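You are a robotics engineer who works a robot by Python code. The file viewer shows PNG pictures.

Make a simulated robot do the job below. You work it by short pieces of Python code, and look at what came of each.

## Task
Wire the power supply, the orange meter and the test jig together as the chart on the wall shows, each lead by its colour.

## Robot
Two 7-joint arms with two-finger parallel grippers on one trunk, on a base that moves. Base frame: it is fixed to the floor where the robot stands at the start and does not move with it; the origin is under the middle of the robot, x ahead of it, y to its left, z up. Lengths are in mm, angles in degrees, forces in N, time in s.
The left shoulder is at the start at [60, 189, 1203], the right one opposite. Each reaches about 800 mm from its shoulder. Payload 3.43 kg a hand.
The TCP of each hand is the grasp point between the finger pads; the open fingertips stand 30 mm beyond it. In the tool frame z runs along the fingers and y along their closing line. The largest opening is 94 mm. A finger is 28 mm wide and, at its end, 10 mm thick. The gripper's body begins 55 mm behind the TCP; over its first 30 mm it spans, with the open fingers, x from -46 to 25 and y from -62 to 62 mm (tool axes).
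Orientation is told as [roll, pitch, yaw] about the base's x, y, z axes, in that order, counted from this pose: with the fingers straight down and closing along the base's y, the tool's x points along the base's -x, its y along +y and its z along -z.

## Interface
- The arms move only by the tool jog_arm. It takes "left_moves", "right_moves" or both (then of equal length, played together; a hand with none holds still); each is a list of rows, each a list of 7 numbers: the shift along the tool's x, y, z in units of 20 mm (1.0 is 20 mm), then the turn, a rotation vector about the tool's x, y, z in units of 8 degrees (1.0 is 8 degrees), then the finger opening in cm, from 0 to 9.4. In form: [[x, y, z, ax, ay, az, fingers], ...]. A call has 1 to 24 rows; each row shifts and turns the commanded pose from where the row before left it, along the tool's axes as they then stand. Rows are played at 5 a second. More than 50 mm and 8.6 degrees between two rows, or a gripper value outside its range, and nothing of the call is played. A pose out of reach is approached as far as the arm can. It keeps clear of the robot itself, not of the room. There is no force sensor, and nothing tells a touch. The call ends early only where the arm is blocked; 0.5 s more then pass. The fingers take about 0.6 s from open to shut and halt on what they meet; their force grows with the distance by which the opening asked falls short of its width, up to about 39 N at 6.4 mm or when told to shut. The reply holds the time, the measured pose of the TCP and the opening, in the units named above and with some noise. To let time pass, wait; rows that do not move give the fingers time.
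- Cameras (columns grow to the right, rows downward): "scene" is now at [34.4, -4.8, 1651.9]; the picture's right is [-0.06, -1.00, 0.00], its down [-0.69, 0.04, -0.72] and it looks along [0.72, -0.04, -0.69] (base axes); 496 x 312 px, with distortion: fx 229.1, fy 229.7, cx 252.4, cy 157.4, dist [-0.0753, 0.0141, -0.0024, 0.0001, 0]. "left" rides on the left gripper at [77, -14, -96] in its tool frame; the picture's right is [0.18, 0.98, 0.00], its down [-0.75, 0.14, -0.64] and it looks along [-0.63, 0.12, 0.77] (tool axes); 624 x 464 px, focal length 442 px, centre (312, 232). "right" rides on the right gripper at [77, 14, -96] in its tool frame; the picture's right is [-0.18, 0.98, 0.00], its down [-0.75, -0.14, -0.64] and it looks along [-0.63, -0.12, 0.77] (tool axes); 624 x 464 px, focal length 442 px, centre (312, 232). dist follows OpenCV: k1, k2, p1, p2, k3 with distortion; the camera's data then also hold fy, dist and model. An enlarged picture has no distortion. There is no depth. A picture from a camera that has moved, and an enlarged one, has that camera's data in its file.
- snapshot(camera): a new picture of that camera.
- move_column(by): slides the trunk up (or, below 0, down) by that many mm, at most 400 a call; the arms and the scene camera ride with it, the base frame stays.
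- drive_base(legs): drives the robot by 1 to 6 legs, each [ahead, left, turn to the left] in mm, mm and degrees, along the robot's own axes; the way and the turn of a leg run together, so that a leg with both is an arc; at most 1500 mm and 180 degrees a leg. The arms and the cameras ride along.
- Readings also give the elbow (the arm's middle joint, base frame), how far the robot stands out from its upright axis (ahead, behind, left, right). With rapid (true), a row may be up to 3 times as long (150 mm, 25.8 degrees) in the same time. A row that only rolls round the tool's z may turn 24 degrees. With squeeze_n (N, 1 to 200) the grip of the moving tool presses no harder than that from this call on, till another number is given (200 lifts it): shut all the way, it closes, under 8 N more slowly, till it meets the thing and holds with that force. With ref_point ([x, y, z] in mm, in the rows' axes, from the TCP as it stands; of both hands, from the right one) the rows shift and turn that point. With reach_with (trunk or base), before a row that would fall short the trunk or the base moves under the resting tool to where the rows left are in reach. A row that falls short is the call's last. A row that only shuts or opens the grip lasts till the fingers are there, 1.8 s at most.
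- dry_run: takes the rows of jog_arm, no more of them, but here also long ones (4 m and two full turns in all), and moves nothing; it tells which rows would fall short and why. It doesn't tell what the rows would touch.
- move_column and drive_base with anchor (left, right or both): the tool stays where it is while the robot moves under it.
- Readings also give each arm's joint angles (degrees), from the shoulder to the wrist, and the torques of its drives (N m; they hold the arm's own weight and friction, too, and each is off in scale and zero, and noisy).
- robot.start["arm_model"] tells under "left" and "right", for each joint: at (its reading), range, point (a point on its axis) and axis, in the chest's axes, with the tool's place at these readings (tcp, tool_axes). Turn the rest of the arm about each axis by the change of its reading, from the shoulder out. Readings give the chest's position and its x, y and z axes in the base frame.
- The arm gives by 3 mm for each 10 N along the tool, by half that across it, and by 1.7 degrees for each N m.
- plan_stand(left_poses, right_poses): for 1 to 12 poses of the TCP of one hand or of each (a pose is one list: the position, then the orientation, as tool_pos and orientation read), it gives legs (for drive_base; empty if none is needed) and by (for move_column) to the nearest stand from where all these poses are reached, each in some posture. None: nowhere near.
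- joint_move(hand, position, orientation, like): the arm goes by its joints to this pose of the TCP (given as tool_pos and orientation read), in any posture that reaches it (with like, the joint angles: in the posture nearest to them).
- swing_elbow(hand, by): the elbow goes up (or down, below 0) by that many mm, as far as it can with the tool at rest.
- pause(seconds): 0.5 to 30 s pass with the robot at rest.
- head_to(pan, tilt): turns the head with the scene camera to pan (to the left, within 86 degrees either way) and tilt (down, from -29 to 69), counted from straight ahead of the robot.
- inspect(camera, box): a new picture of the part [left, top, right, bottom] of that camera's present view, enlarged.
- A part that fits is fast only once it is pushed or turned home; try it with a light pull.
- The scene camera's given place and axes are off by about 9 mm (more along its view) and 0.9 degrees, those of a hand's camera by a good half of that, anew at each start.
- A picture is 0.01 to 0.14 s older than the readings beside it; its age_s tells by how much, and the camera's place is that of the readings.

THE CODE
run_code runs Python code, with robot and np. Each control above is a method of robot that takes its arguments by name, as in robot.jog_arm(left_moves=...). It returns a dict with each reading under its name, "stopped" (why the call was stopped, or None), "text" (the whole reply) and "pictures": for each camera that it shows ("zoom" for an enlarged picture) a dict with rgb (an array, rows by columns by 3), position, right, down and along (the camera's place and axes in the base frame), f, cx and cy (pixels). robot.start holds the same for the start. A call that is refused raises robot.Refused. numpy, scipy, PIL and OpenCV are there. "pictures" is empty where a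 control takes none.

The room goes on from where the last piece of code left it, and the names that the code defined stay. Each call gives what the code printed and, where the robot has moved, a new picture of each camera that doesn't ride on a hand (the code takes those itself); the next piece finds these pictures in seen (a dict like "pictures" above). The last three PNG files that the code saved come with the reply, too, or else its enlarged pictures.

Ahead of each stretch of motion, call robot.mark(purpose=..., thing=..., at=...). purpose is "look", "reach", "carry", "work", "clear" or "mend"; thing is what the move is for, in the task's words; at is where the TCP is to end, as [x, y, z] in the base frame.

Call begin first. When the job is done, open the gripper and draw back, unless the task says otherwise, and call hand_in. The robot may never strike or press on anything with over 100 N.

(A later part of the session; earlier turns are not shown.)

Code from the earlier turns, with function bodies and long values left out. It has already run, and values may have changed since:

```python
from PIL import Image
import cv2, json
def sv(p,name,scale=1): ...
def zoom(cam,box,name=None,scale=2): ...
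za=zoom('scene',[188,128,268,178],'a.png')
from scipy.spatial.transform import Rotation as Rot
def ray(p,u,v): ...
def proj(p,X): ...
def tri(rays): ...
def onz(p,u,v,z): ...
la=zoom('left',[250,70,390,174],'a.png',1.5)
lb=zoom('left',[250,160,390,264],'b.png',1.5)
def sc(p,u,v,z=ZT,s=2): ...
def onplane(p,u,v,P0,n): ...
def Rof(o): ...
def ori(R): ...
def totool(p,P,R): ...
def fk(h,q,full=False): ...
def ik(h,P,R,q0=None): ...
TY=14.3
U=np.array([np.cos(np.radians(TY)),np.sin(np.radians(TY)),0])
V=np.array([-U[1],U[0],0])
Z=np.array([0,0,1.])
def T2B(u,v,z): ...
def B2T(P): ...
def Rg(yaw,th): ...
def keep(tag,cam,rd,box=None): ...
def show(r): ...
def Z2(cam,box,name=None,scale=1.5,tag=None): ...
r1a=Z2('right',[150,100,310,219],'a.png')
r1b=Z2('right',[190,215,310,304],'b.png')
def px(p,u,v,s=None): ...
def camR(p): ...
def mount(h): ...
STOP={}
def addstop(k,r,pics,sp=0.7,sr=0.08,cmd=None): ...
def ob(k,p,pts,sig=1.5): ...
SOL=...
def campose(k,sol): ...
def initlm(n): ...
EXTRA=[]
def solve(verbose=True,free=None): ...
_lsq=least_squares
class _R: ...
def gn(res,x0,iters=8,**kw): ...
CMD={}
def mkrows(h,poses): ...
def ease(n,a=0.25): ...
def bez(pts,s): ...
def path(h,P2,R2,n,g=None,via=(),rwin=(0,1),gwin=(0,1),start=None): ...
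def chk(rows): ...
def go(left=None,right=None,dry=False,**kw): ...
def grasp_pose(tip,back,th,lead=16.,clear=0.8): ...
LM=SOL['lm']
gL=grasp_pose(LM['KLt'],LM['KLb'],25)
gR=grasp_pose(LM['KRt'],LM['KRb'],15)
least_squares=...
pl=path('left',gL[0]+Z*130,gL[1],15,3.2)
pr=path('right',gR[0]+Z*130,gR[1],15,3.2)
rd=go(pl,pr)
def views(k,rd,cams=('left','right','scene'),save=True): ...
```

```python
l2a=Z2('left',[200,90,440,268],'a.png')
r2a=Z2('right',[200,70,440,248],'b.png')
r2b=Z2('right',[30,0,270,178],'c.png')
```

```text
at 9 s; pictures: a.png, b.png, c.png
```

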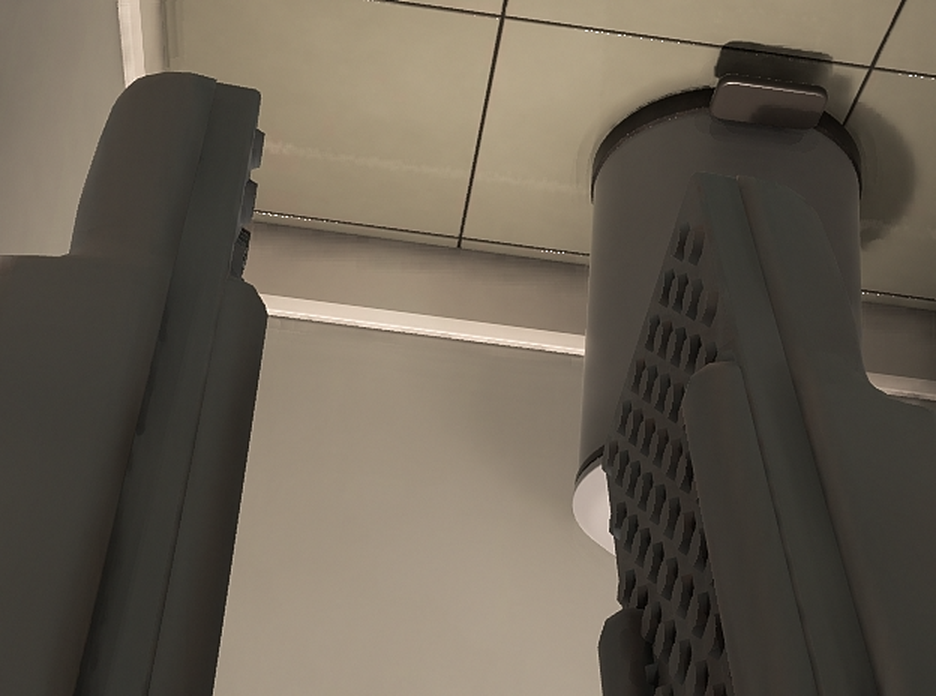

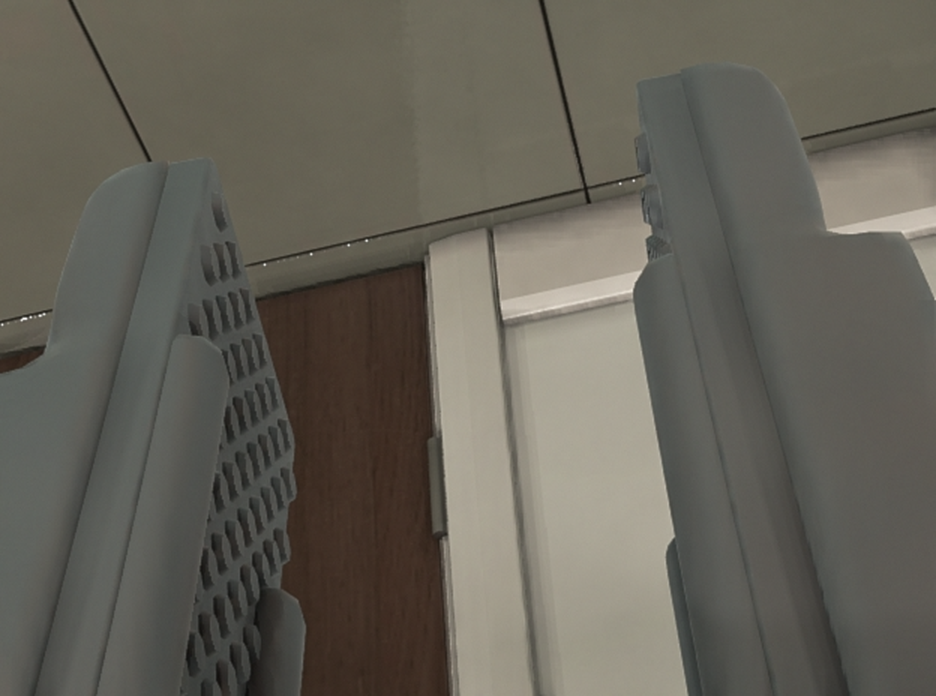

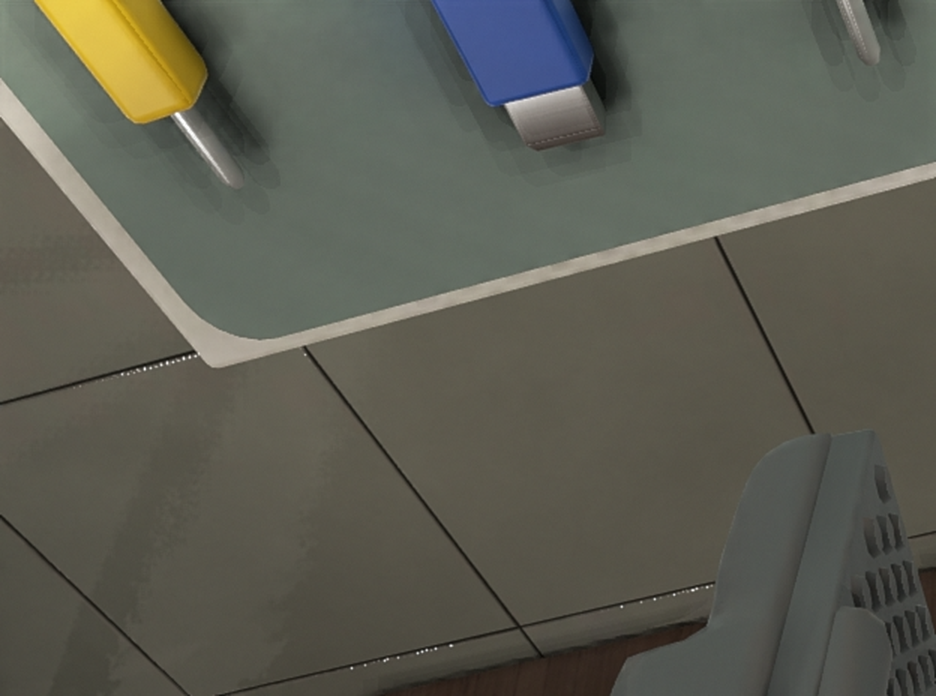

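```python
s2a=Z2('scene',[178,165,258,215],'a.png',2)
s2b=Z2('scene',[235,165,315,215],'b.png',2)
s2c=Z2('scene',[175,200,305,270],'c.png',2)
```

```text
at 9 s; pictures: a.png, b.png, c.png
```

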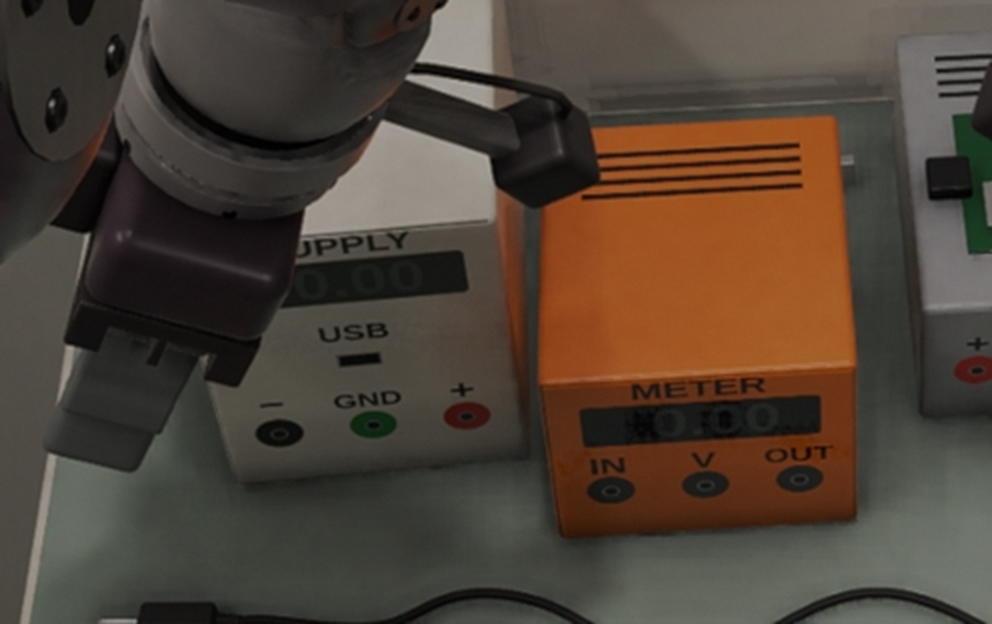

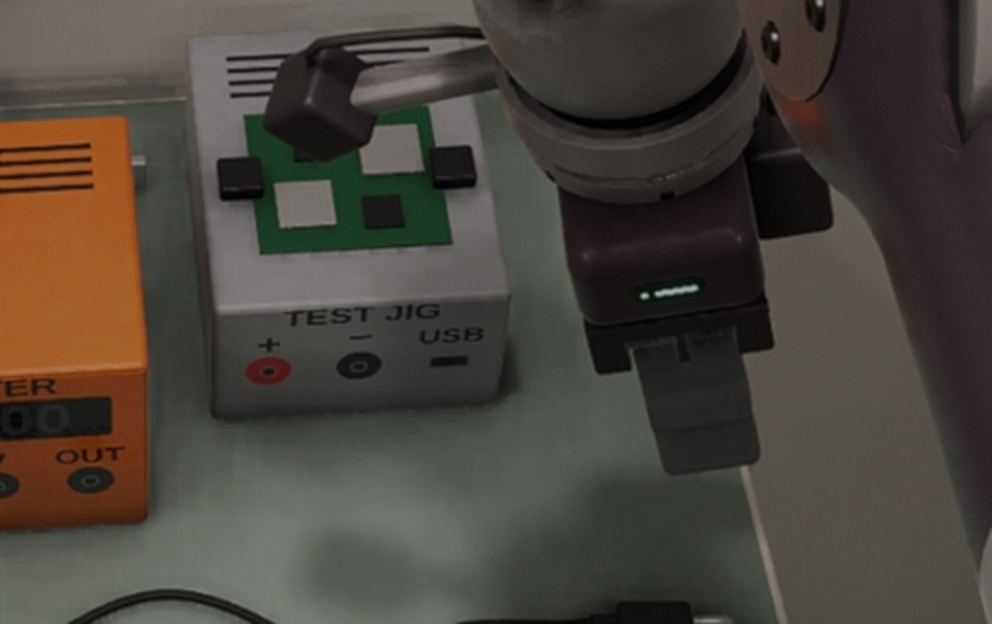

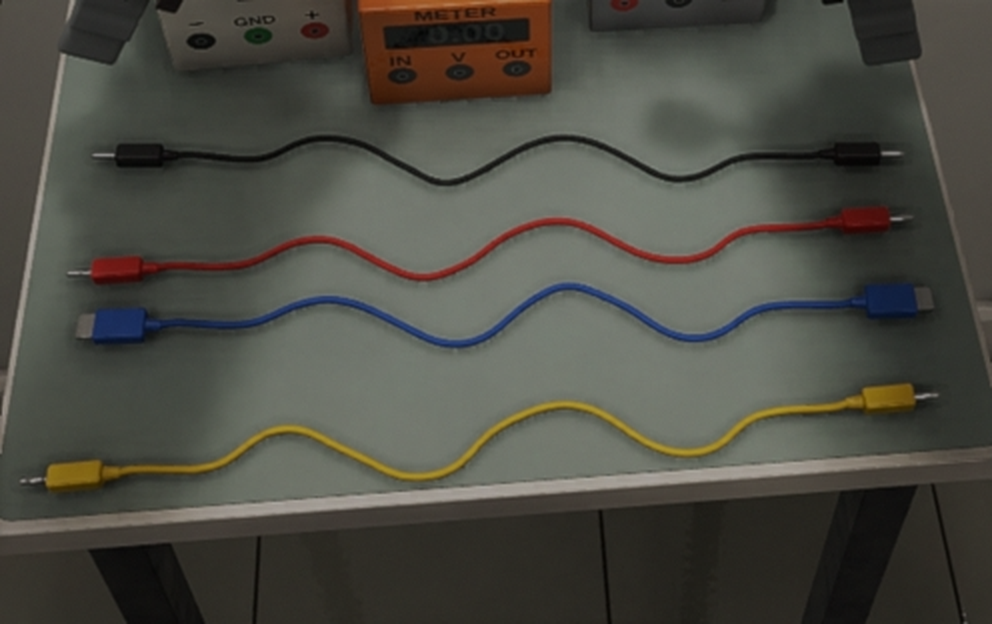

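```python
ob(2,l2a,{'fl-+':(260,89),'fl++':(696,175),'fl+-':(603,452)},4)
ob(2,r2a,{'fr-+':(213,158),'fr--':(296,445),'fr++':(638,80)},4)
ob(2,r2b,dict(YRt=(238,186),RRt=(873,63)),2.5)
ob(2,s2a,dict(sM=(279.5,433.5),sG=(373.5,424.5),sP=(466.5,416),sU=(360,359.5),mI=(611,490.5),mV=(705.5,485),mO=(799.5,479),mTL=(540,382),mTR=(857,370)))
ob(2,s2b,dict(jP=(268.5,371),jM=(359,366),jU=(449,361)))
ob(2,s2c,dict(KLt=(92,156),KLb=(177,155),RLt=(67,273),RLb=(159,268),BLb=(161,324),YLt=(19,482),YLb=(120,472),KRt=(904,153),KRb=(820,153),RRt=(914,218),RRb=(827,222),BRb=(851,302),YRt=(939,396),YRb=(848,402)),1.5)
ob(0,za,dict(mTL=(396,393),mTR=(657,338)),2.5)
EXTRA.append(lambda s:[(np.linalg.norm(s['lm'][a]-s['lm'][b])-64)/0.15 for a,b in(('sM','sP'),('mI','mO'),('jP','jU'))])
EXTRA.append(lambda s:[(s['lm']['mTL'][2]-s['lm']['mTR'][2])/0.3]+[np.cross(s['lm'][n]-s['lm']['mI'],s['lm']['mO']-s['lm']['mI'])[2]/64/0.5 for n in('mTL','mTR')])
s=solve()
for dy in (0,-6):
    d=Rot.from_euler('z',dy,degrees=True).as_matrix();P,R=grasp_pose(LM['KLt'],LM['KLb'],25)
    c=P+R@np.array([5,0,25.]);R2=d@R;P2=c-R2@np.array([5,0,25.])
    print(dy,B2T(P2+R2@(mount('left')[0]+SOL['cal']['left'][:3])))
print(proj(s2a,STOP[(2,'left')]['P']+STOP[(2,'left')]['R']@mount('left')[0])*2, proj(s2a,STOP[(2,'left')]['P']+STOP[(2,'left')]['R']@np.array([0,26,30]))*2)
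```

```text
cost 57.05158060607509 160
left [-5.24 -0.32  4.81 -0.05  0.09 -0.53] [0.68 0.53 0.82 0.26 0.2  0.12]
right [-7.54 -2.51  0.34 -0.93  0.15 -0.14] [0.66 0.57 0.78 0.23 0.2  0.16]
scene [  5.38  -3.7  -13.52  -1.25   0.48  -1.02] [3.8  3.91 1.98 0.24 0.22 0.14]
fin [13.83  0.86 29.67] zt [820.92  30.34   5.46   4.52] [1.38 1.09 0.29 0.64]
BLb [641.63  -0.03 825.44] [0.93 0.73 1.5 ]
BRb [ 638.4  -356.49  825.44] [0.87 0.63 1.51]
KLb [739.39   3.43 826.4 ] [0.93 0.76 1.37]
KLt [741.15  51.21 826.38] [0.98 0.86 1.36]
KRb [ 726.09 -353.08  826.38] [0.97 0.71 1.37]
KRt [ 724.1  -400.82  826.38] [0.96 0.77 1.37]
RLb [672.74   5.28 826.38] [0.87 0.75 1.37]
RLt [671.31  53.19 826.35] [0.89 0.82 1.37]
RRb [ 683.81 -350.83  826.37] [0.83 0.65 1.37]
RRt [ 685.09 -398.73  826.38] [0.74 0.7  1.37]
YLb [567.29   9.92 826.4 ] [0.76 0.73 1.37]
YLt [564.99  57.77 826.38] [0.81 0.79 1.37]
YRb [ 585.4  -345.84  826.38] [0.63 0.59 1.37]
YRt [ 587.41 -393.63  826.37] [0.64 0.65 1.35]
jM [ 815.37 -280.63  851.26] [1.05 0.7  1.27]
jP [ 814.55 -248.63  851.25] [1.1  0.7  1.28]
jU [ 816.19 -312.63  851.27] [1.11 0.72 1.28]
mI [ 769.7  -121.09  851.24] [0.98 0.65 1.28]
mO [ 771.52 -185.06  851.3 ] [0.94 0.66 1.27]
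mTL [ 769.59 -102.13  913.49] [1.09 0.81 1.4 ]
mTR [ 771.67 -204.38  913.38] [1.05 0.77 1.4 ]
mV [ 770.59 -153.09  851.26] [0.94 0.64 1.27]
sG [799.47 -38.45 851.27] [1.06 0.73 1.27]
sM [797.1   -6.54 851.26] [1.09 0.75 1.28]
sP [801.84 -70.38 851.27] [1.04 0.72 1.27]
sU [799.47 -38.46 889.06] [1.07 0.71 1.2 ]
0 [750.14 -94.29 907.41]
-6 [738.56 -94.77 907.41]
[540.61 244.52] [128.1  538.71]
at 9 s; pictures: none, as the robot has not moved
```

```python
robot.mark(purpose='reach',thing='black lead',at=gL[0].round(1).tolist())
rd=robot.move_column(by=-80)
for h in CMD: CMD[h]['P']=CMD[h]['P']-Z*80
show(rd)
V3=views(3,rd)
```

```text
left [736.58   9.15 910.1 ] [-0.1, -25.0, 101.8] 32.1 [-11.0, 46.8, 14.5, 77.7, -33.2, 49.9, 122.4]
right [ 717.63 -362.79  911.2 ] [0.0, -15.0, -78.1] 31.6 [-6.8, 40.4, 20.2, 78.8, -21.1, 44.9, 114.7]
t 10.3 stopped None chest [241.1, -117.5, 1124.4]
at 10 s; pictures: scene, l.png, r.png
```

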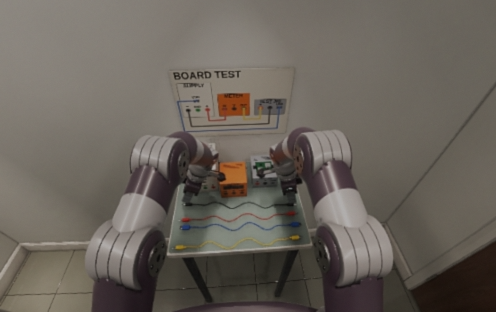

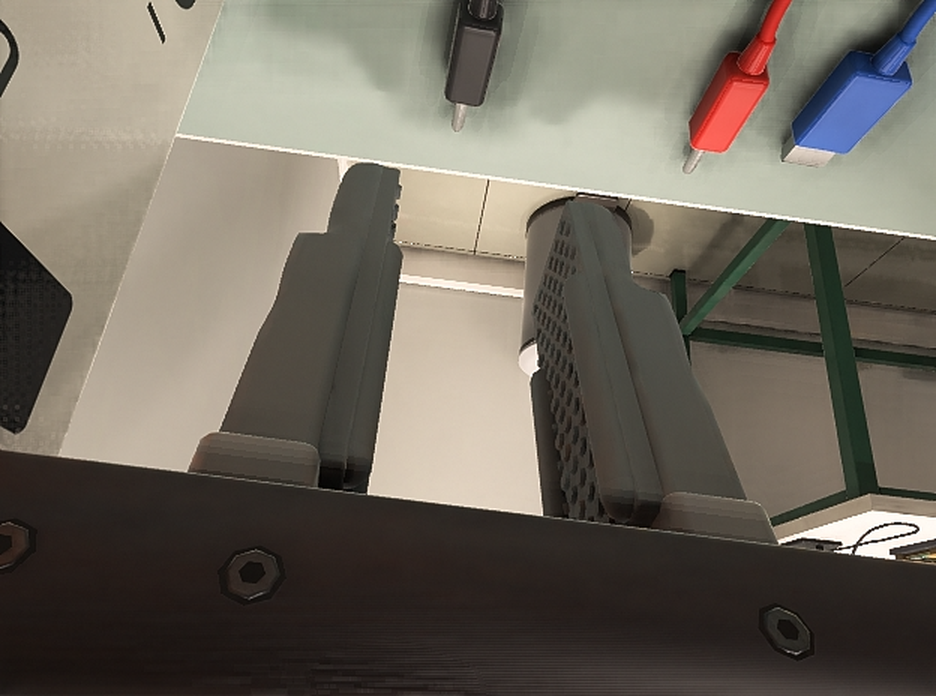

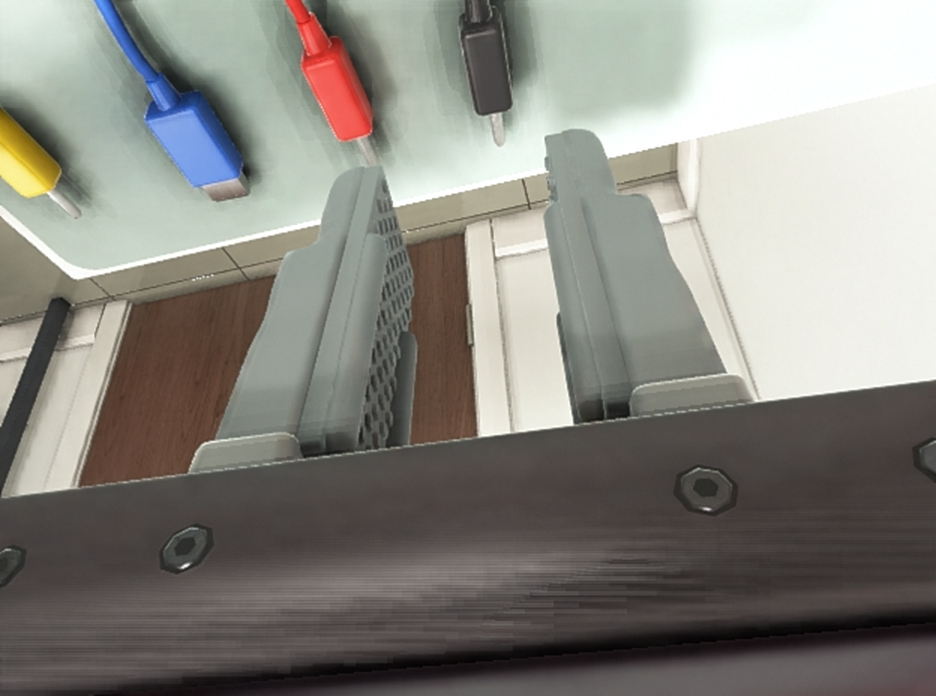

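```python
l3a=Z2('left',[250,0,380,97],'a.png')
l3b=Z2('left',[445,0,615,126],'b.png')
r3a=Z2('right',[190,0,360,126],'c.png')
```

```text
at 10 s; pictures: a.png, b.png, c.png
```

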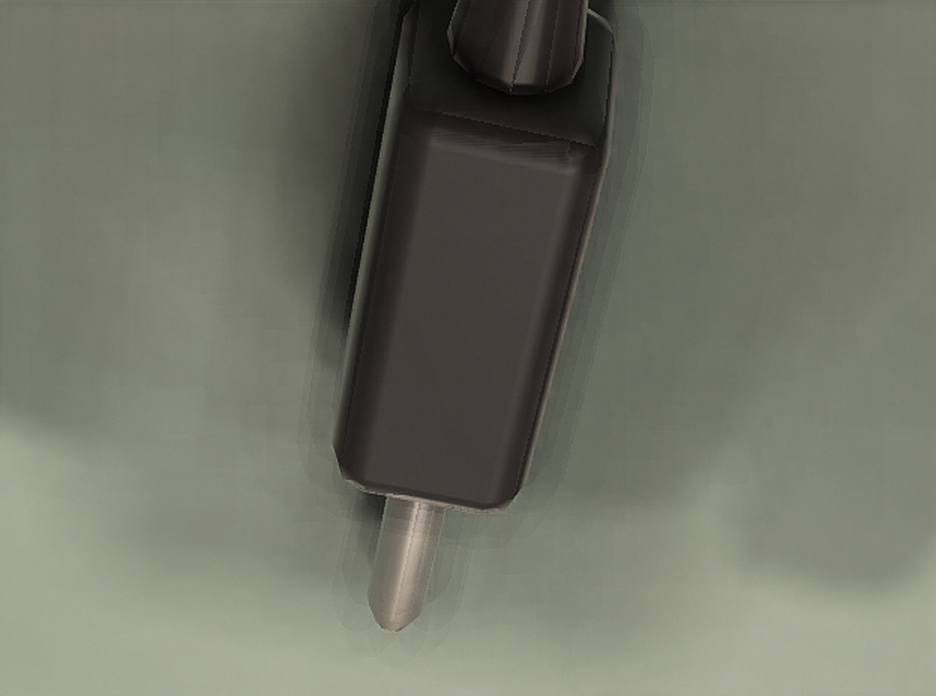

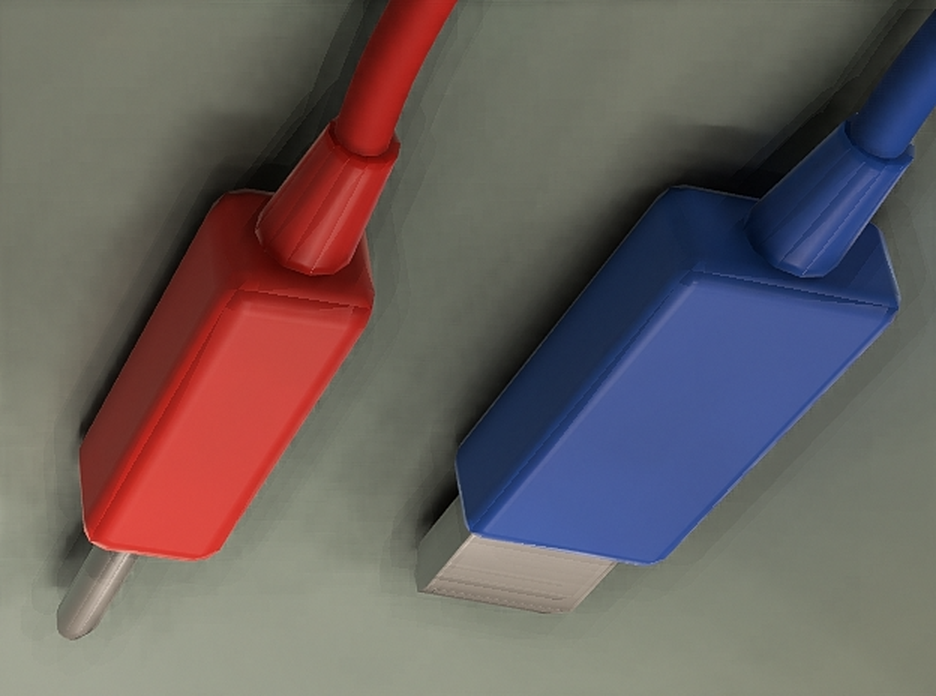

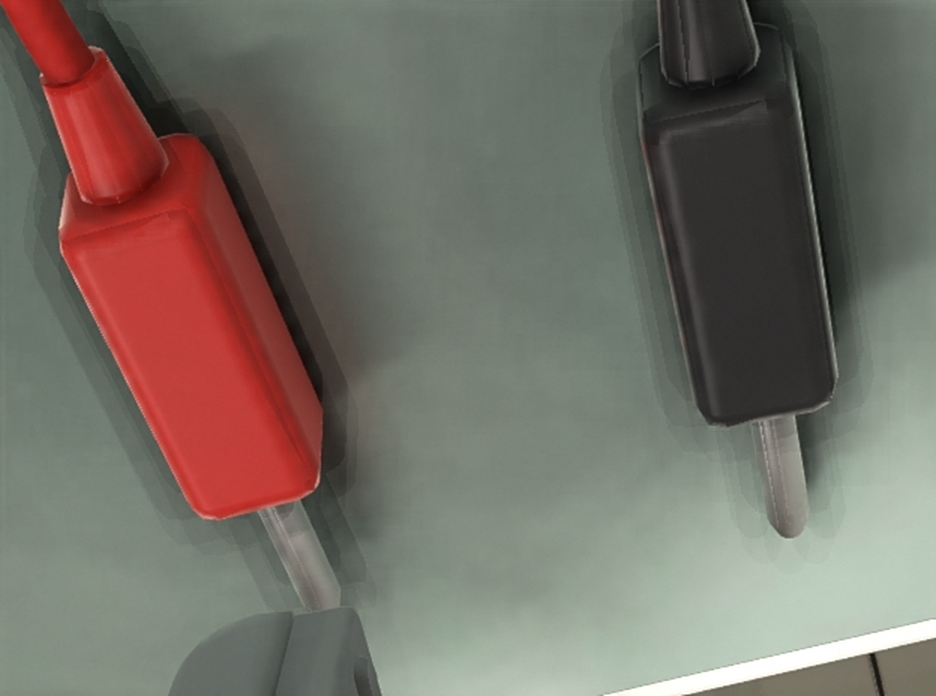

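```python
r3b=Z2('right',[0,25,180,159],'a.png')
s3a=Z2('scene',[172,150,302,232],'b.png',2)
```

```text
at 10 s; pictures: a.png, b.png
```

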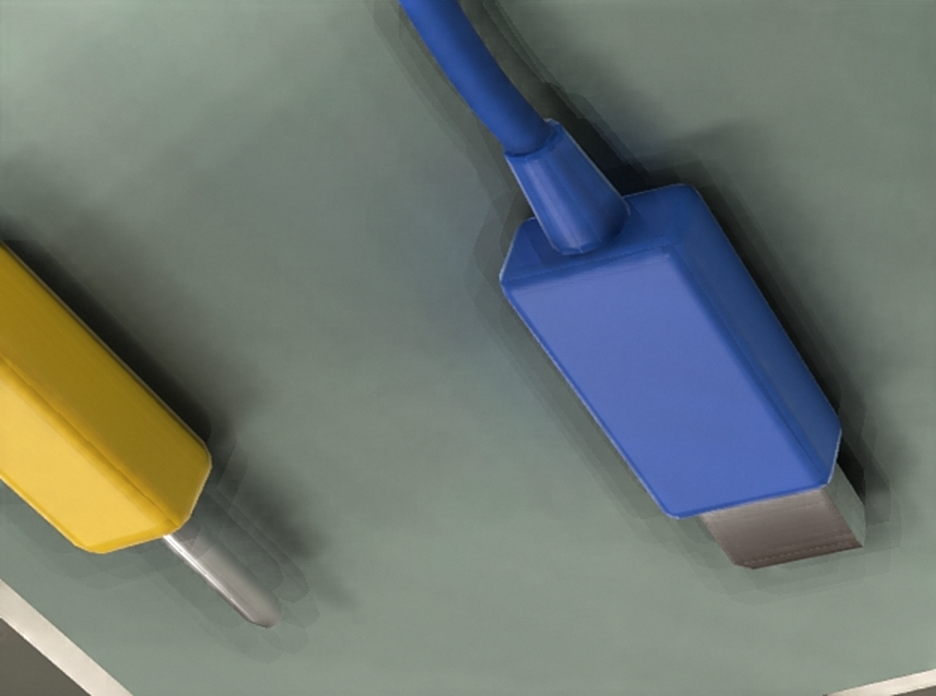

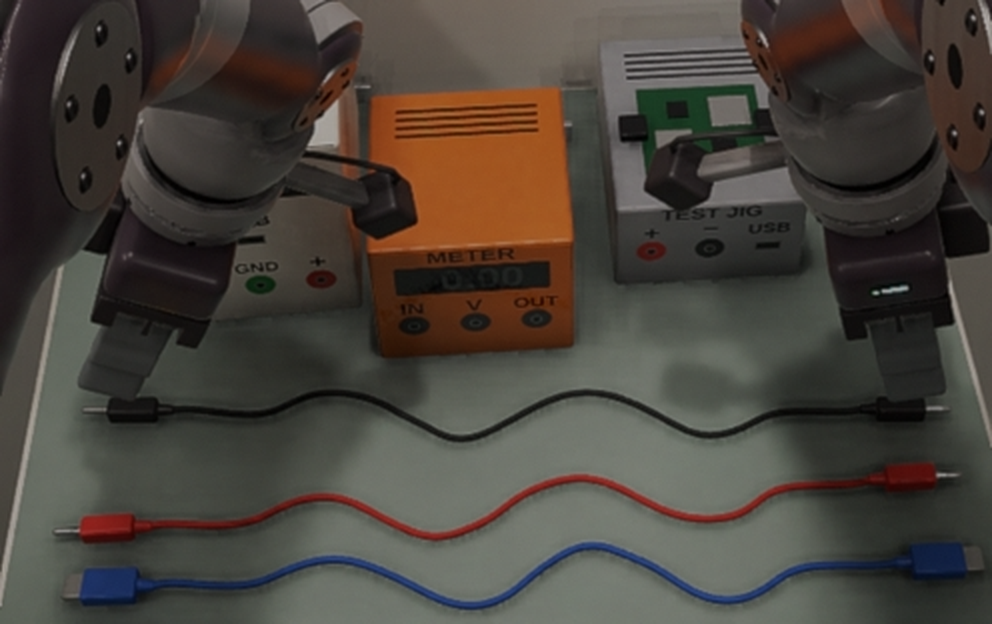

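```python
ob(3,l3a,dict(KLt=(391,629)),4);ob(3,l3b,dict(RLt=(70,636),RLb=(365,135),BLb=(880,135)),3)
ob(3,r3a,dict(KRt=(791,536),RRb=(73,67)),3);ob(3,r3b,dict(YRt=(272,624),BRb=(531,139)),3)
ob(3,s3a,dict(sG=(260.5,284.5),sP=(321.5,279.5),mI=(414.5,325.5),mV=(475.5,322),mO=(536.5,318.5),jP=(651,251),jM=(710,248),jU=(768,245),KLt=(82,410),KRt=(951,408),RLt=(54,533),RRt=(962,475),RLb=(151,526),RRb=(868,479),BLb=(155,584),BRb=(896,564)),1.5)
s=solve()
def cpic(k,p):
    C,Rc,_,_=campose((k,p['cam']),SOL);q=dict(p);q['position']=C;q['right'],q['down'],q['along']=Rc.T;return q
def projn(p,X):
    d=np.atleast_2d(X)-p['position'];z=d@p['along'];return np.c_[p['cx']+p['f']*(d@p['right'])/z,p['cy']+p['f']*(d@p['down'])/z]
_sph=np.array([[np.cos(a)*np.cos(b),np.cos(a)*np.sin(b),np.sin(a)] for a in np.radians(np.arange(-90,91,22.5)) for b in np.radians(np.arange(0,360,22.5))])
def ring(x,r,n=24): return np.array([[x,r*np.cos(a),r*np.sin(a)] for a in np.arange(n)*2*np.pi/n])
def rbox(x0,x1,w,h,r): return np.concatenate([np.array([x,y,z])+r*_sph for x in(x0+r,x1-r) for y in(-w/2+r,w/2-r) for z in(-h/2+r,h/2-r)])
# plug frame: origin at the body's front face centre, x forward, z up
BAN=dict(L=26.,W=11.,H=11.,r=1.6,pl=14.,pr=1.95);USB=dict(L=26.,W=16.,H=9.,r=1.2,pl=10.,pw=12.,ph=4.5)
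def parts(m):
    body=rbox(-m['L'],0,m['W'],m['H'],m['r'])
    if 'pr' in m: pin=np.concatenate([ring(0,m['pr']),ring(m['pl']-2,m['pr']),ring(m['pl'],m['pr']*0.4)])
    else: pin=np.array([[x,y*(m['pw']/2-c),z*(m['ph']/2-c)] for x,c in((0,0),(m['pl']-1.8,0),(m['pl'],0.9)) for y in(-1,1) for z in(-1,1)])
    return dict(body=body,pin=pin,rel=np.concatenate([ring(-m['L'],3.7),ring(-m['L']-8,2.7)]))
from scipy.spatial import ConvexHull
def overlay(p,items,name,s=1.5,extra=()):
    im=np.array(Image.fromarray(p['rgb']).resize((int(p['rgb'].shape[1]*s),int(p['rgb'].shape[0]*s)),Image.LANCZOS))
    for m,O,R in items:
        for k,X in parts(m).items():
            uv=projn(p,O+X@R.T);hv=uv[ConvexHull(uv).vertices]
            cv2.polylines(im,[np.round(((hv)*s-0.5)*16).astype(np.int32)],True,(0,255,255),1,cv2.LINE_AA,4)
    for X in extra:
        uv=projn(p,X);cv2.polylines(im,[np.round((uv*s-0.5)*16).astype(np.int32)],True,(255,0,255),1,cv2.LINE_AA,4)
    Image.fromarray(im).save(name)
def plugpose(n,m=BAN):
    t,b=LM[n+'t'],LM[n+'b'];d=t-b;d[2]=0;d/=np.linalg.norm(d);return b+d*(m['L']+8),np.array([d,np.cross(Z,d),Z]).T
overlay(cpic(3,l3a),[(BAN,*plugpose('KL'))],'a.png')
Ob=LM['BLb']+V*34;overlay(cpic(3,l3b),[(BAN,*plugpose('RL')),(USB,Ob,np.array([V,-U,Z]).T)],'b.png')
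overlay(cpic(3,r3a),[(BAN,*plugpose('KR')),(BAN,*plugpose('RR'))],'c.png')
```

```text
cost 68.66072601562196 208
left [-5.55 -0.27  4.66  0.09  0.08 -0.44] [0.55 0.46 0.63 0.19 0.17 0.1 ]
right [-7.97 -2.63  0.05 -0.72  0.16 -0.13] [0.53 0.47 0.68 0.17 0.17 0.14]
scene [  7.24  -4.43 -13.14  -1.33   0.39  -0.93] [3.54 3.64 1.71 0.23 0.2  0.11]
fin [13.81  0.86 29.66] zt [820.17  30.71   5.5    4.31] [0.85 0.94 0.28 0.36]
BLb [642.02   0.02 824.45] [0.59 0.51 0.79]
BRb [ 638.11 -356.58  824.49] [0.51 0.5  0.8 ]
KLb [739.48   3.5  825.68] [0.59 0.56 0.84]
KLt [741.25  51.34 825.71] [0.57 0.62 0.84]
KRb [ 725.58 -352.99  825.66] [0.71 0.58 0.84]
KRt [ 723.44 -400.64  825.7 ] [0.6  0.61 0.84]
RLb [673.08   5.41 825.57] [0.57 0.53 0.81]
RLt [671.46  53.36 825.68] [0.58 0.58 0.82]
RRb [ 683.45 -350.73  825.64] [0.52 0.51 0.82]
RRt [ 684.72 -398.73  825.63] [0.55 0.57 0.84]
YLb [567.43  10.08 825.68] [0.6  0.58 0.84]
YLt [565.18  58.03 825.66] [0.63 0.61 0.84]
YRb [ 585.09 -345.88  825.66] [0.52 0.51 0.84]
YRt [ 587.09 -393.78  825.67] [0.52 0.53 0.82]
jM [ 814.86 -280.69  850.88] [0.83 0.54 1.07]
jP [ 814.09 -248.69  850.87] [0.87 0.54 1.08]
jU [ 815.63 -312.69  850.88] [0.9  0.55 1.08]
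mI [ 769.51 -121.21  850.85] [0.74 0.5  1.08]
mO [ 771.24 -185.18  850.92] [0.72 0.5  1.07]
mTL [ 769.45 -102.38  913.14] [0.86 0.7  1.22]
mTR [ 771.36 -204.62  913.02] [0.86 0.66 1.22]
mV [ 770.35 -153.21  850.88] [0.71 0.49 1.07]
sG [799.39 -38.55 850.88] [0.74 0.58 1.07]
sM [797.07  -6.63 850.88] [0.76 0.6  1.08]
sP [801.7  -70.48 850.88] [0.74 0.57 1.07]
sU [799.39 -38.56 888.78] [0.75 0.57 1.03]
at 10 s; pictures: a.png, b.png, c.png
```

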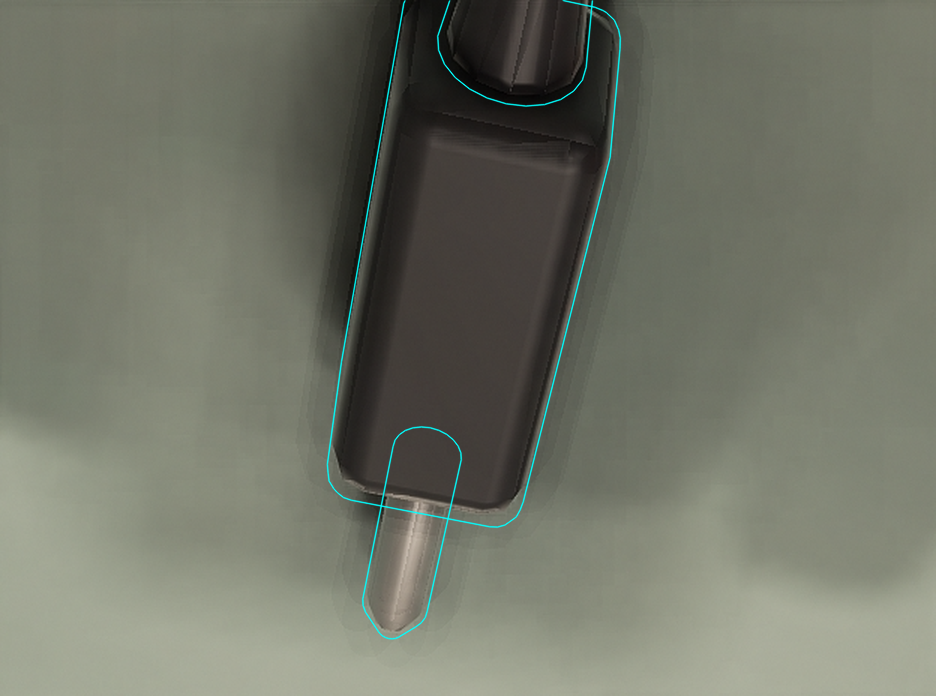

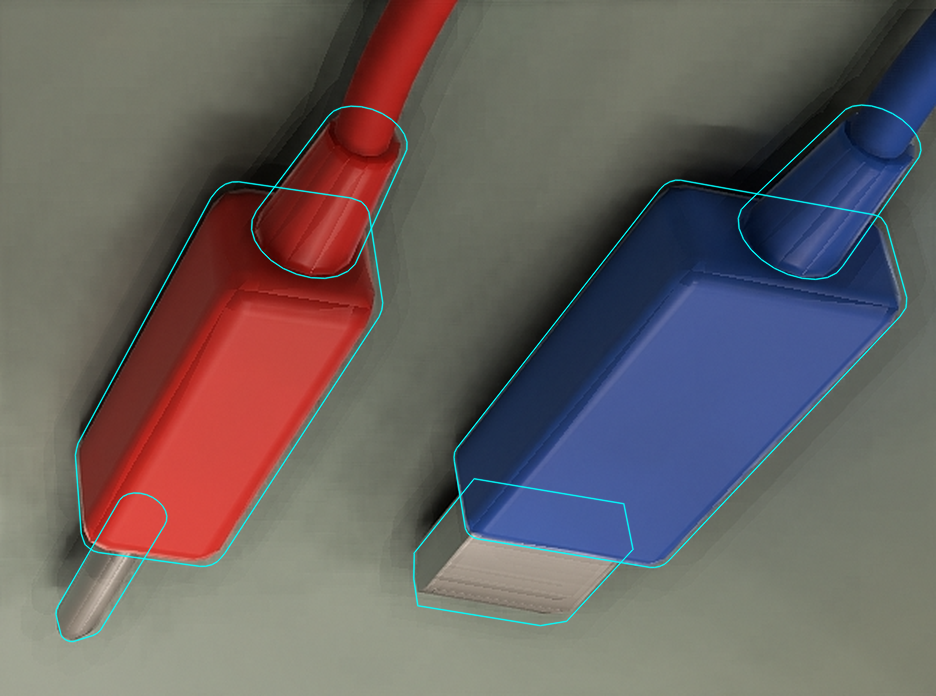

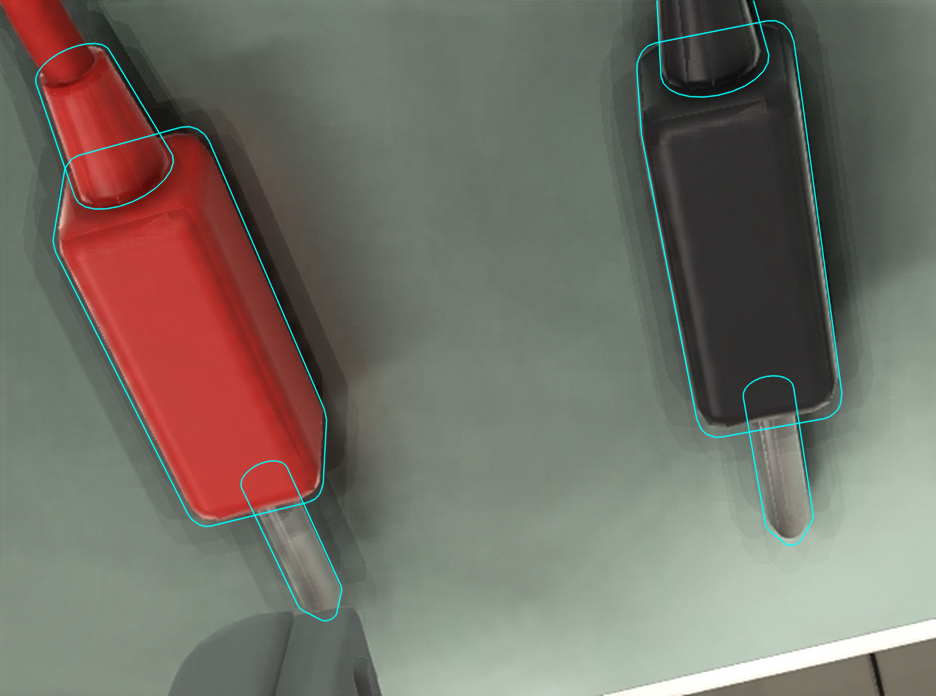

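```python
from scipy.ndimage import map_coordinates,gaussian_filter
def sdist(uv,pts):
    h=ConvexHull(uv);return (pts@h.equations[:,:2].T+h.equations[:,2]).max(1)
def edges(p,m,O,R,part,win=8,step=6,excl=(),minc=4,sig=1.0):
    # edge points near the model outline of one part (pixel centre convention: +0.5)
    img=gaussian_filter(p['rgb'].astype(float),(sig,sig,0));P=parts(m);uvs={k:projn(p,O+X@R.T) for k,X in P.items()}
    uv=uvs[part];hv=uv[ConvexHull(uv).vertices];out=[];acc=0
    for a,b in zip(hv,np.roll(hv,-1,0)):
        L=np.linalg.norm(b-a);n=np.array([(b-a)[1],-(b-a)[0]])/max(L,1e-9)
        while acc<L:
            q=a+(b-a)*acc/L;acc+=step
            if any(sdist(uvs[k],q[None])[0]<win*0.8 for k in excl): continue
            t=np.arange(-win,win+.01,0.25);xy=q+t[:,None]*n-0.5
            if xy.min()<1 or xy[:,0].max()>img.shape[1]-2 or xy[:,1].max()>img.shape[0]-2: continue
            c=np.array([map_coordinates(img[...,j],[xy[:,1],xy[:,0]],order=1) for j in range(3)]).T
            if minc<0: f=c/(c.sum(1,keepdims=True)+30)*300
            else: f=c
            g=np.linalg.norm(np.gradient(f,axis=0),axis=1)*4;g=gaussian_filter(g,2);i=g.argmax()
            if g[i]>abs(minc) and 1<i<len(t)-2: out.append(q+t[i]*n)
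        acc-=L
    return np.array(out).reshape(-1,2)
def yawR(y,pt=0,ro=0): return Rot.from_euler('ZYX',[y,-pt,ro],degrees=True).as_matrix()
def fitdims(m,keys,sets,part='body',minc=-3):
    # sets: name -> (O,R,[pics]); each view may shift a little
    m=dict(m);st={n:np.r_[O,np.degrees(np.arctan2(R[1,0],R[0,0]))] for n,(O,R,ps) in sets.items()}
    views_=[(n,p) for n in sets for p in sets[n][2]];sh=np.zeros((len(views_),2))
    for it in range(3):
        E=[]
        for j,(n,p) in enumerate(views_):
            q=dict(p);q['cx']=p['cx']+sh[j,0];q['cy']=p['cy']+sh[j,1]
            E.append(edges(q,m,st[n][:3],yawR(st[n][3]),part,win=[9,5,3][it],excl=['rel'] if part=='body' else ['body'],minc=minc))
        x0=np.r_[[m[k] for k in keys],np.concatenate(list(st.values())),sh.ravel()]
        def res(x):
            mm=dict(m);mm.update(zip(keys,x));X=parts(mm)[part];i=len(keys);s_={n:x[i+4*j:i+4*j+4] for j,n in enumerate(st)};s2=x[i+4*len(st):].reshape(-1,2);o=[]
            for j,(n,p) in enumerate(views_): o.append(sdist(projn(p,s_[n][:3]+X@yawR(s_[n][3]).T)+s2[j],E[j]))
            o.append(s2.ravel()/2);o+=[(s_[n][:3]-sets[n][0])/[1,1,0.1] for n in st];return np.concatenate(o)
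        r=_lsq(res,x0,loss='soft_l1',f_scale=0.7,diff_step=None,x_scale='jac');x=r.x;m.update(zip(keys,x));i=len(keys)
        st={n:x[i+4*j:i+4*j+4] for j,n in enumerate(st)};sh=x[i+4*len(st):].reshape(-1,2)
    print({k:round(float(m[k]),2) for k in keys},np.median(np.abs(r.fun)),[len(e) for e in E]);return m,st
sets={'RL':(*plugpose('RL'),[cpic(3,l3b),cpic(0,lb)]),'RR':(*plugpose('RR'),[cpic(3,r3a),cpic(1,r1b)]),'YR':(*plugpose('YR'),[cpic(1,r1a),cpic(3,r3b)]),'YL':(*plugpose('YL'),[cpic(0,la)])}
BAN2,st=fitdims(BAN,['L','W','H','r'],sets)
for n in st: print(n,B2T(st[n][:3]),st[n][3]-TY)
sets={'BL':(LM['BLb']+V*34,np.array([V,-U,Z]).T,[cpic(3,l3b),cpic(0,lb)]),'BR':(LM['BRb']-V*34,np.array([-V,U,Z]).T,[cpic(3,r3b),cpic(1,r1a)])}
USB2,stb=fitdims(USB,['L','W','H','r'],sets)
for n in stb: print(n,B2T(stb[n][:3]),stb[n][3]-TY)
```

```text
{'L': 25.8, 'W': 11.03, 'H': 10.97, 'r': 2.52} 0.28210908221156217 [99, 58, 96, 72, 65, 63, 72]
RL [672.11  39.49 825.55] 91.85673552185872
RR [ 684.68 -384.71  825.59] -88.29754578939816
YR [ 586.67 -379.83  825.71] -87.13767125398421
YL [565.6   44.11 825.71] 92.7671904043226
{'L': 25.65, 'W': 15.77, 'H': 9.31, 'r': 1.65} 0.2918688516211603 [120, 70, 100, 67]
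BL [642.39  33.8  824.44] 89.61450991205787
BR [ 638.27 -389.86  824.54] -90.24214510543784
at 10 s; pictures: none, as the robot has not moved
```

```python
BAN.update(L=25.8,r=2.5,pr=1.75,pl=14.0);USB.update(L=25.7,W=15.8,H=9.2,r=1.65,pl=9.5)
def true(k,h):
    _,_,P,R=campose((k,h),SOL);return P,R
def tocmd(k,h,P,R):
    # command that brings the true pose (fit at stop k) to P,R
    Pt,Rt=true(k,h);return CMD[h]['P']+(P-Pt),R@Rt.T@CMD[h]['R']
def gpose(O,Rp,th,lead=2.5,clear=0.9,dyaw=0):
    d=Rp[:,0];yaw=np.degrees(np.arctan2(d[1],d[0]));R=Rg(yaw,th)
    fc=R@np.array([-14,0,30.]);lc_=R@np.array([14,0,30.])
    P=O-d*lead-d*(fc@d);P[2]=SOL['zt'][0]+clear-lc_[2]
    c=O-d*18;D=yawR(dyaw);return c+D@(P-c),D@R
gL=gpose(*plugpose('KL'),25,dyaw=-6);gR=gpose(*plugpose('KR'),15)
for h,g in(('left',gL),('right',gR)): print(h,B2T(true(3,h)[0]),B2T(CMD[h]['P']),B2T(g[0]),ori(g[1]))
cl=tocmd(3,'left',*gL);cr=tocmd(3,'right',*gR)
robot.mark(purpose='reach',thing='black lead',at=gL[0].round(1).tolist())
pl=path('left',*cl,8,2.3,via=[cl[0]+Z*30],rwin=(0,0.5));pr=path('right',*cr,8,2.3,via=[cr[0]+Z*30],rwin=(0,0.5))
rd=go(pl,pr)
V4=views(4,rd,save=False)
l4=Z2('left',[210,70,450,248],'a.png');r4=Z2('right',[190,60,430,238],'b.png');s4=Z2('scene',[172,150,302,232],'c.png',2)
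```

```text
left [735.34   9.4  910.52] [737.46   9.3  909.23] [738.67   9.52 854.17] [ -0.   -25.    96.18]
right [ 719.02 -362.86  911.2 ] [ 720.93 -361.9   908.73] [ 725.13 -362.99  853.67] [ -0.   -15.   -78.27]
left [740.29   9.13 855.6 ] [0.1, -25.1, 96.7] 22.9 [-11.0, 52.7, 17.2, 74.8, -38.0, 43.6, 123.5]
right [ 725.85 -362.1   853.3 ] [-0.3, -15.0, -78.2] 23.6 [-6.7, 48.6, 21.6, 73.5, -22.8, 41.1, 117.0]
t 12.5 stopped None chest [241.5, -117.4, 1124.4]
  meas-cmd left [-0.5  -0.29  2.71] [0.11 0.01 0.25]
  meas-cmd right [-1.19 -0.08  2.1 ] [0.06 0.27 0.07]
at 13 s; pictures: scene, a.png, b.png, c.png
```

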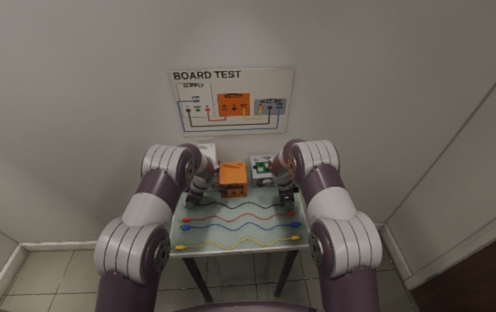

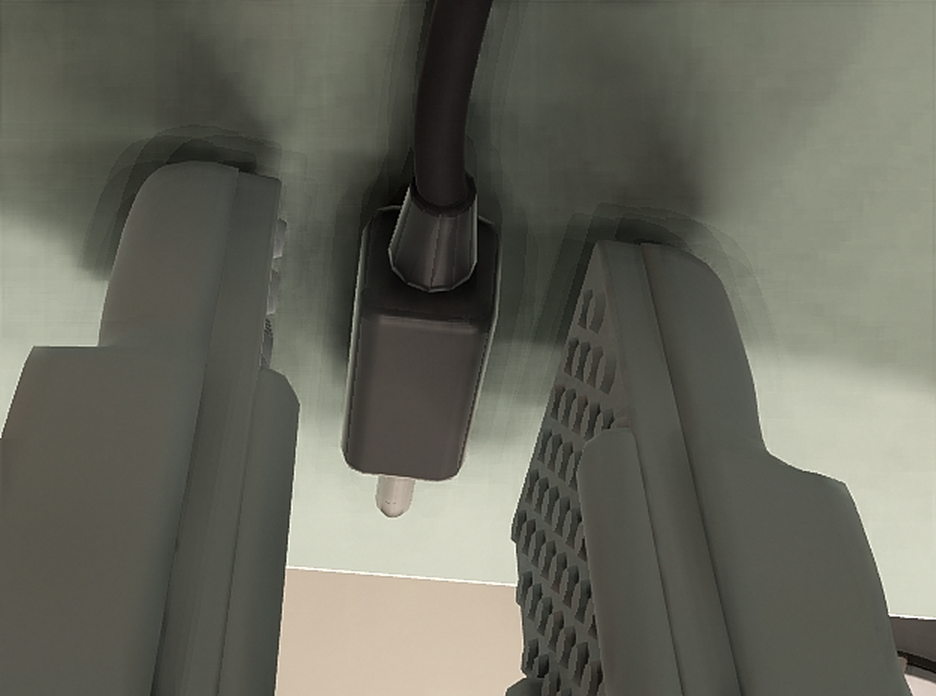

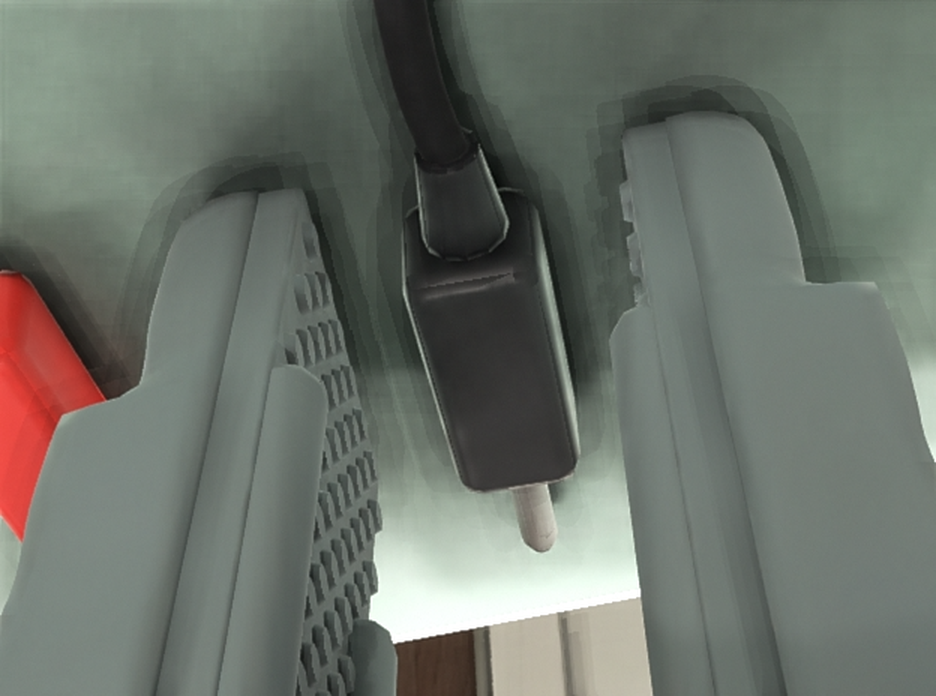

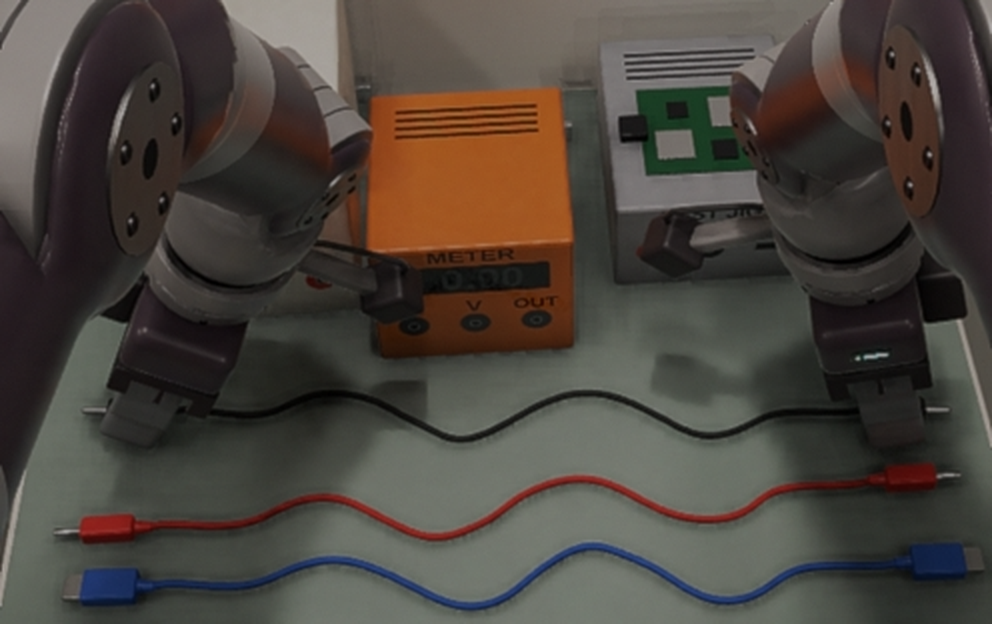

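```python
ob(4,l4,{'KLt':(392,514),'KLb':(443,194),'fl-+':(280,179),'fl++':(596,240),'fl+-':(513,527)},3)
ob(4,r4,{'KRt':(541,549),'KRb':(447,150),'fr-+':(302,189),'fr--':(379,485),'fr++':(624,127)},3)
ob(4,s4,dict(mI=(414.5,326),mV=(475.5,322.5),mO=(536.5,318.5),KLt=(82,410),KRt=(951,408),RLt=(54,533),RRt=(962,475)),1.5)
s=solve(['KLt','KRt','sM','jM'])
def tpic(p):
    # picture with calibrated camera in the tool frame
    t,Rm=mount(p['cam']);c=SOL['cal'][p['cam']];q=dict(p);q['position']=t+c[:3];q['right'],q['down'],q['along']=(Rm@Rot.from_rotvec(np.radians(c[3:])).as_matrix()).T;return q
INH={}
for h,n,p,nm in(('left','KL',l4,'a.png'),('right','KR',r4,'b.png')):
    P,R=true(4,h);O,Rp=plugpose(n);INH[h]=(R.T@(O-P),R.T@Rp)
    print(h,B2T(P),'corner z',(P+R@[14,0,30])[2]-SOL['zt'][0],'front corner',Rp.T@(P+R@[-14,0,30]-O),'in hand',INH[h][0],INH[h][1][:,0])
    overlay(tpic(p),[(BAN,*INH[h])],nm)
```

```text
cost 79.80431762011578 242
left [-5.34 -0.19  4.78  0.04  0.07 -0.45] [0.46 0.41 0.59 0.17 0.16 0.1 ]
right [-7.91 -2.72  0.1  -0.72  0.19 -0.11] [0.44 0.41 0.62 0.15 0.15 0.13]
scene [  7.53  -4.5  -13.38  -1.34   0.37  -0.91] [3.43 3.5  1.63 0.22 0.2  0.1 ]
fin [13.9   0.84 29.64] zt [820.18  30.74   5.5    4.29] [0.7  0.89 0.28 0.36]
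KLt [741.35  51.44 825.73] [0.46 0.57 0.67]
KRt [ 723.46 -400.5   825.73] [0.47 0.55 0.67]
jM [ 814.88 -280.61  850.92] [0.77 0.48 0.99]
sM [797.14  -6.52 850.91] [0.67 0.55 1.  ]
left [739.55   9.43 855.16] corner z 1.8791294832004724 front corner [-2.7  -2.19  8.21] in hand [-12.76   2.43  38.49] [-0.9   0.09  0.42]
right [ 725.71 -362.86  853.77] corner z 0.9944787020801868 front corner [-2.52  0.43  2.74] in hand [-15.73  -0.42  33.3 ] [-0.97 -0.    0.26]
at 13 s; pictures: a.png, b.png
```

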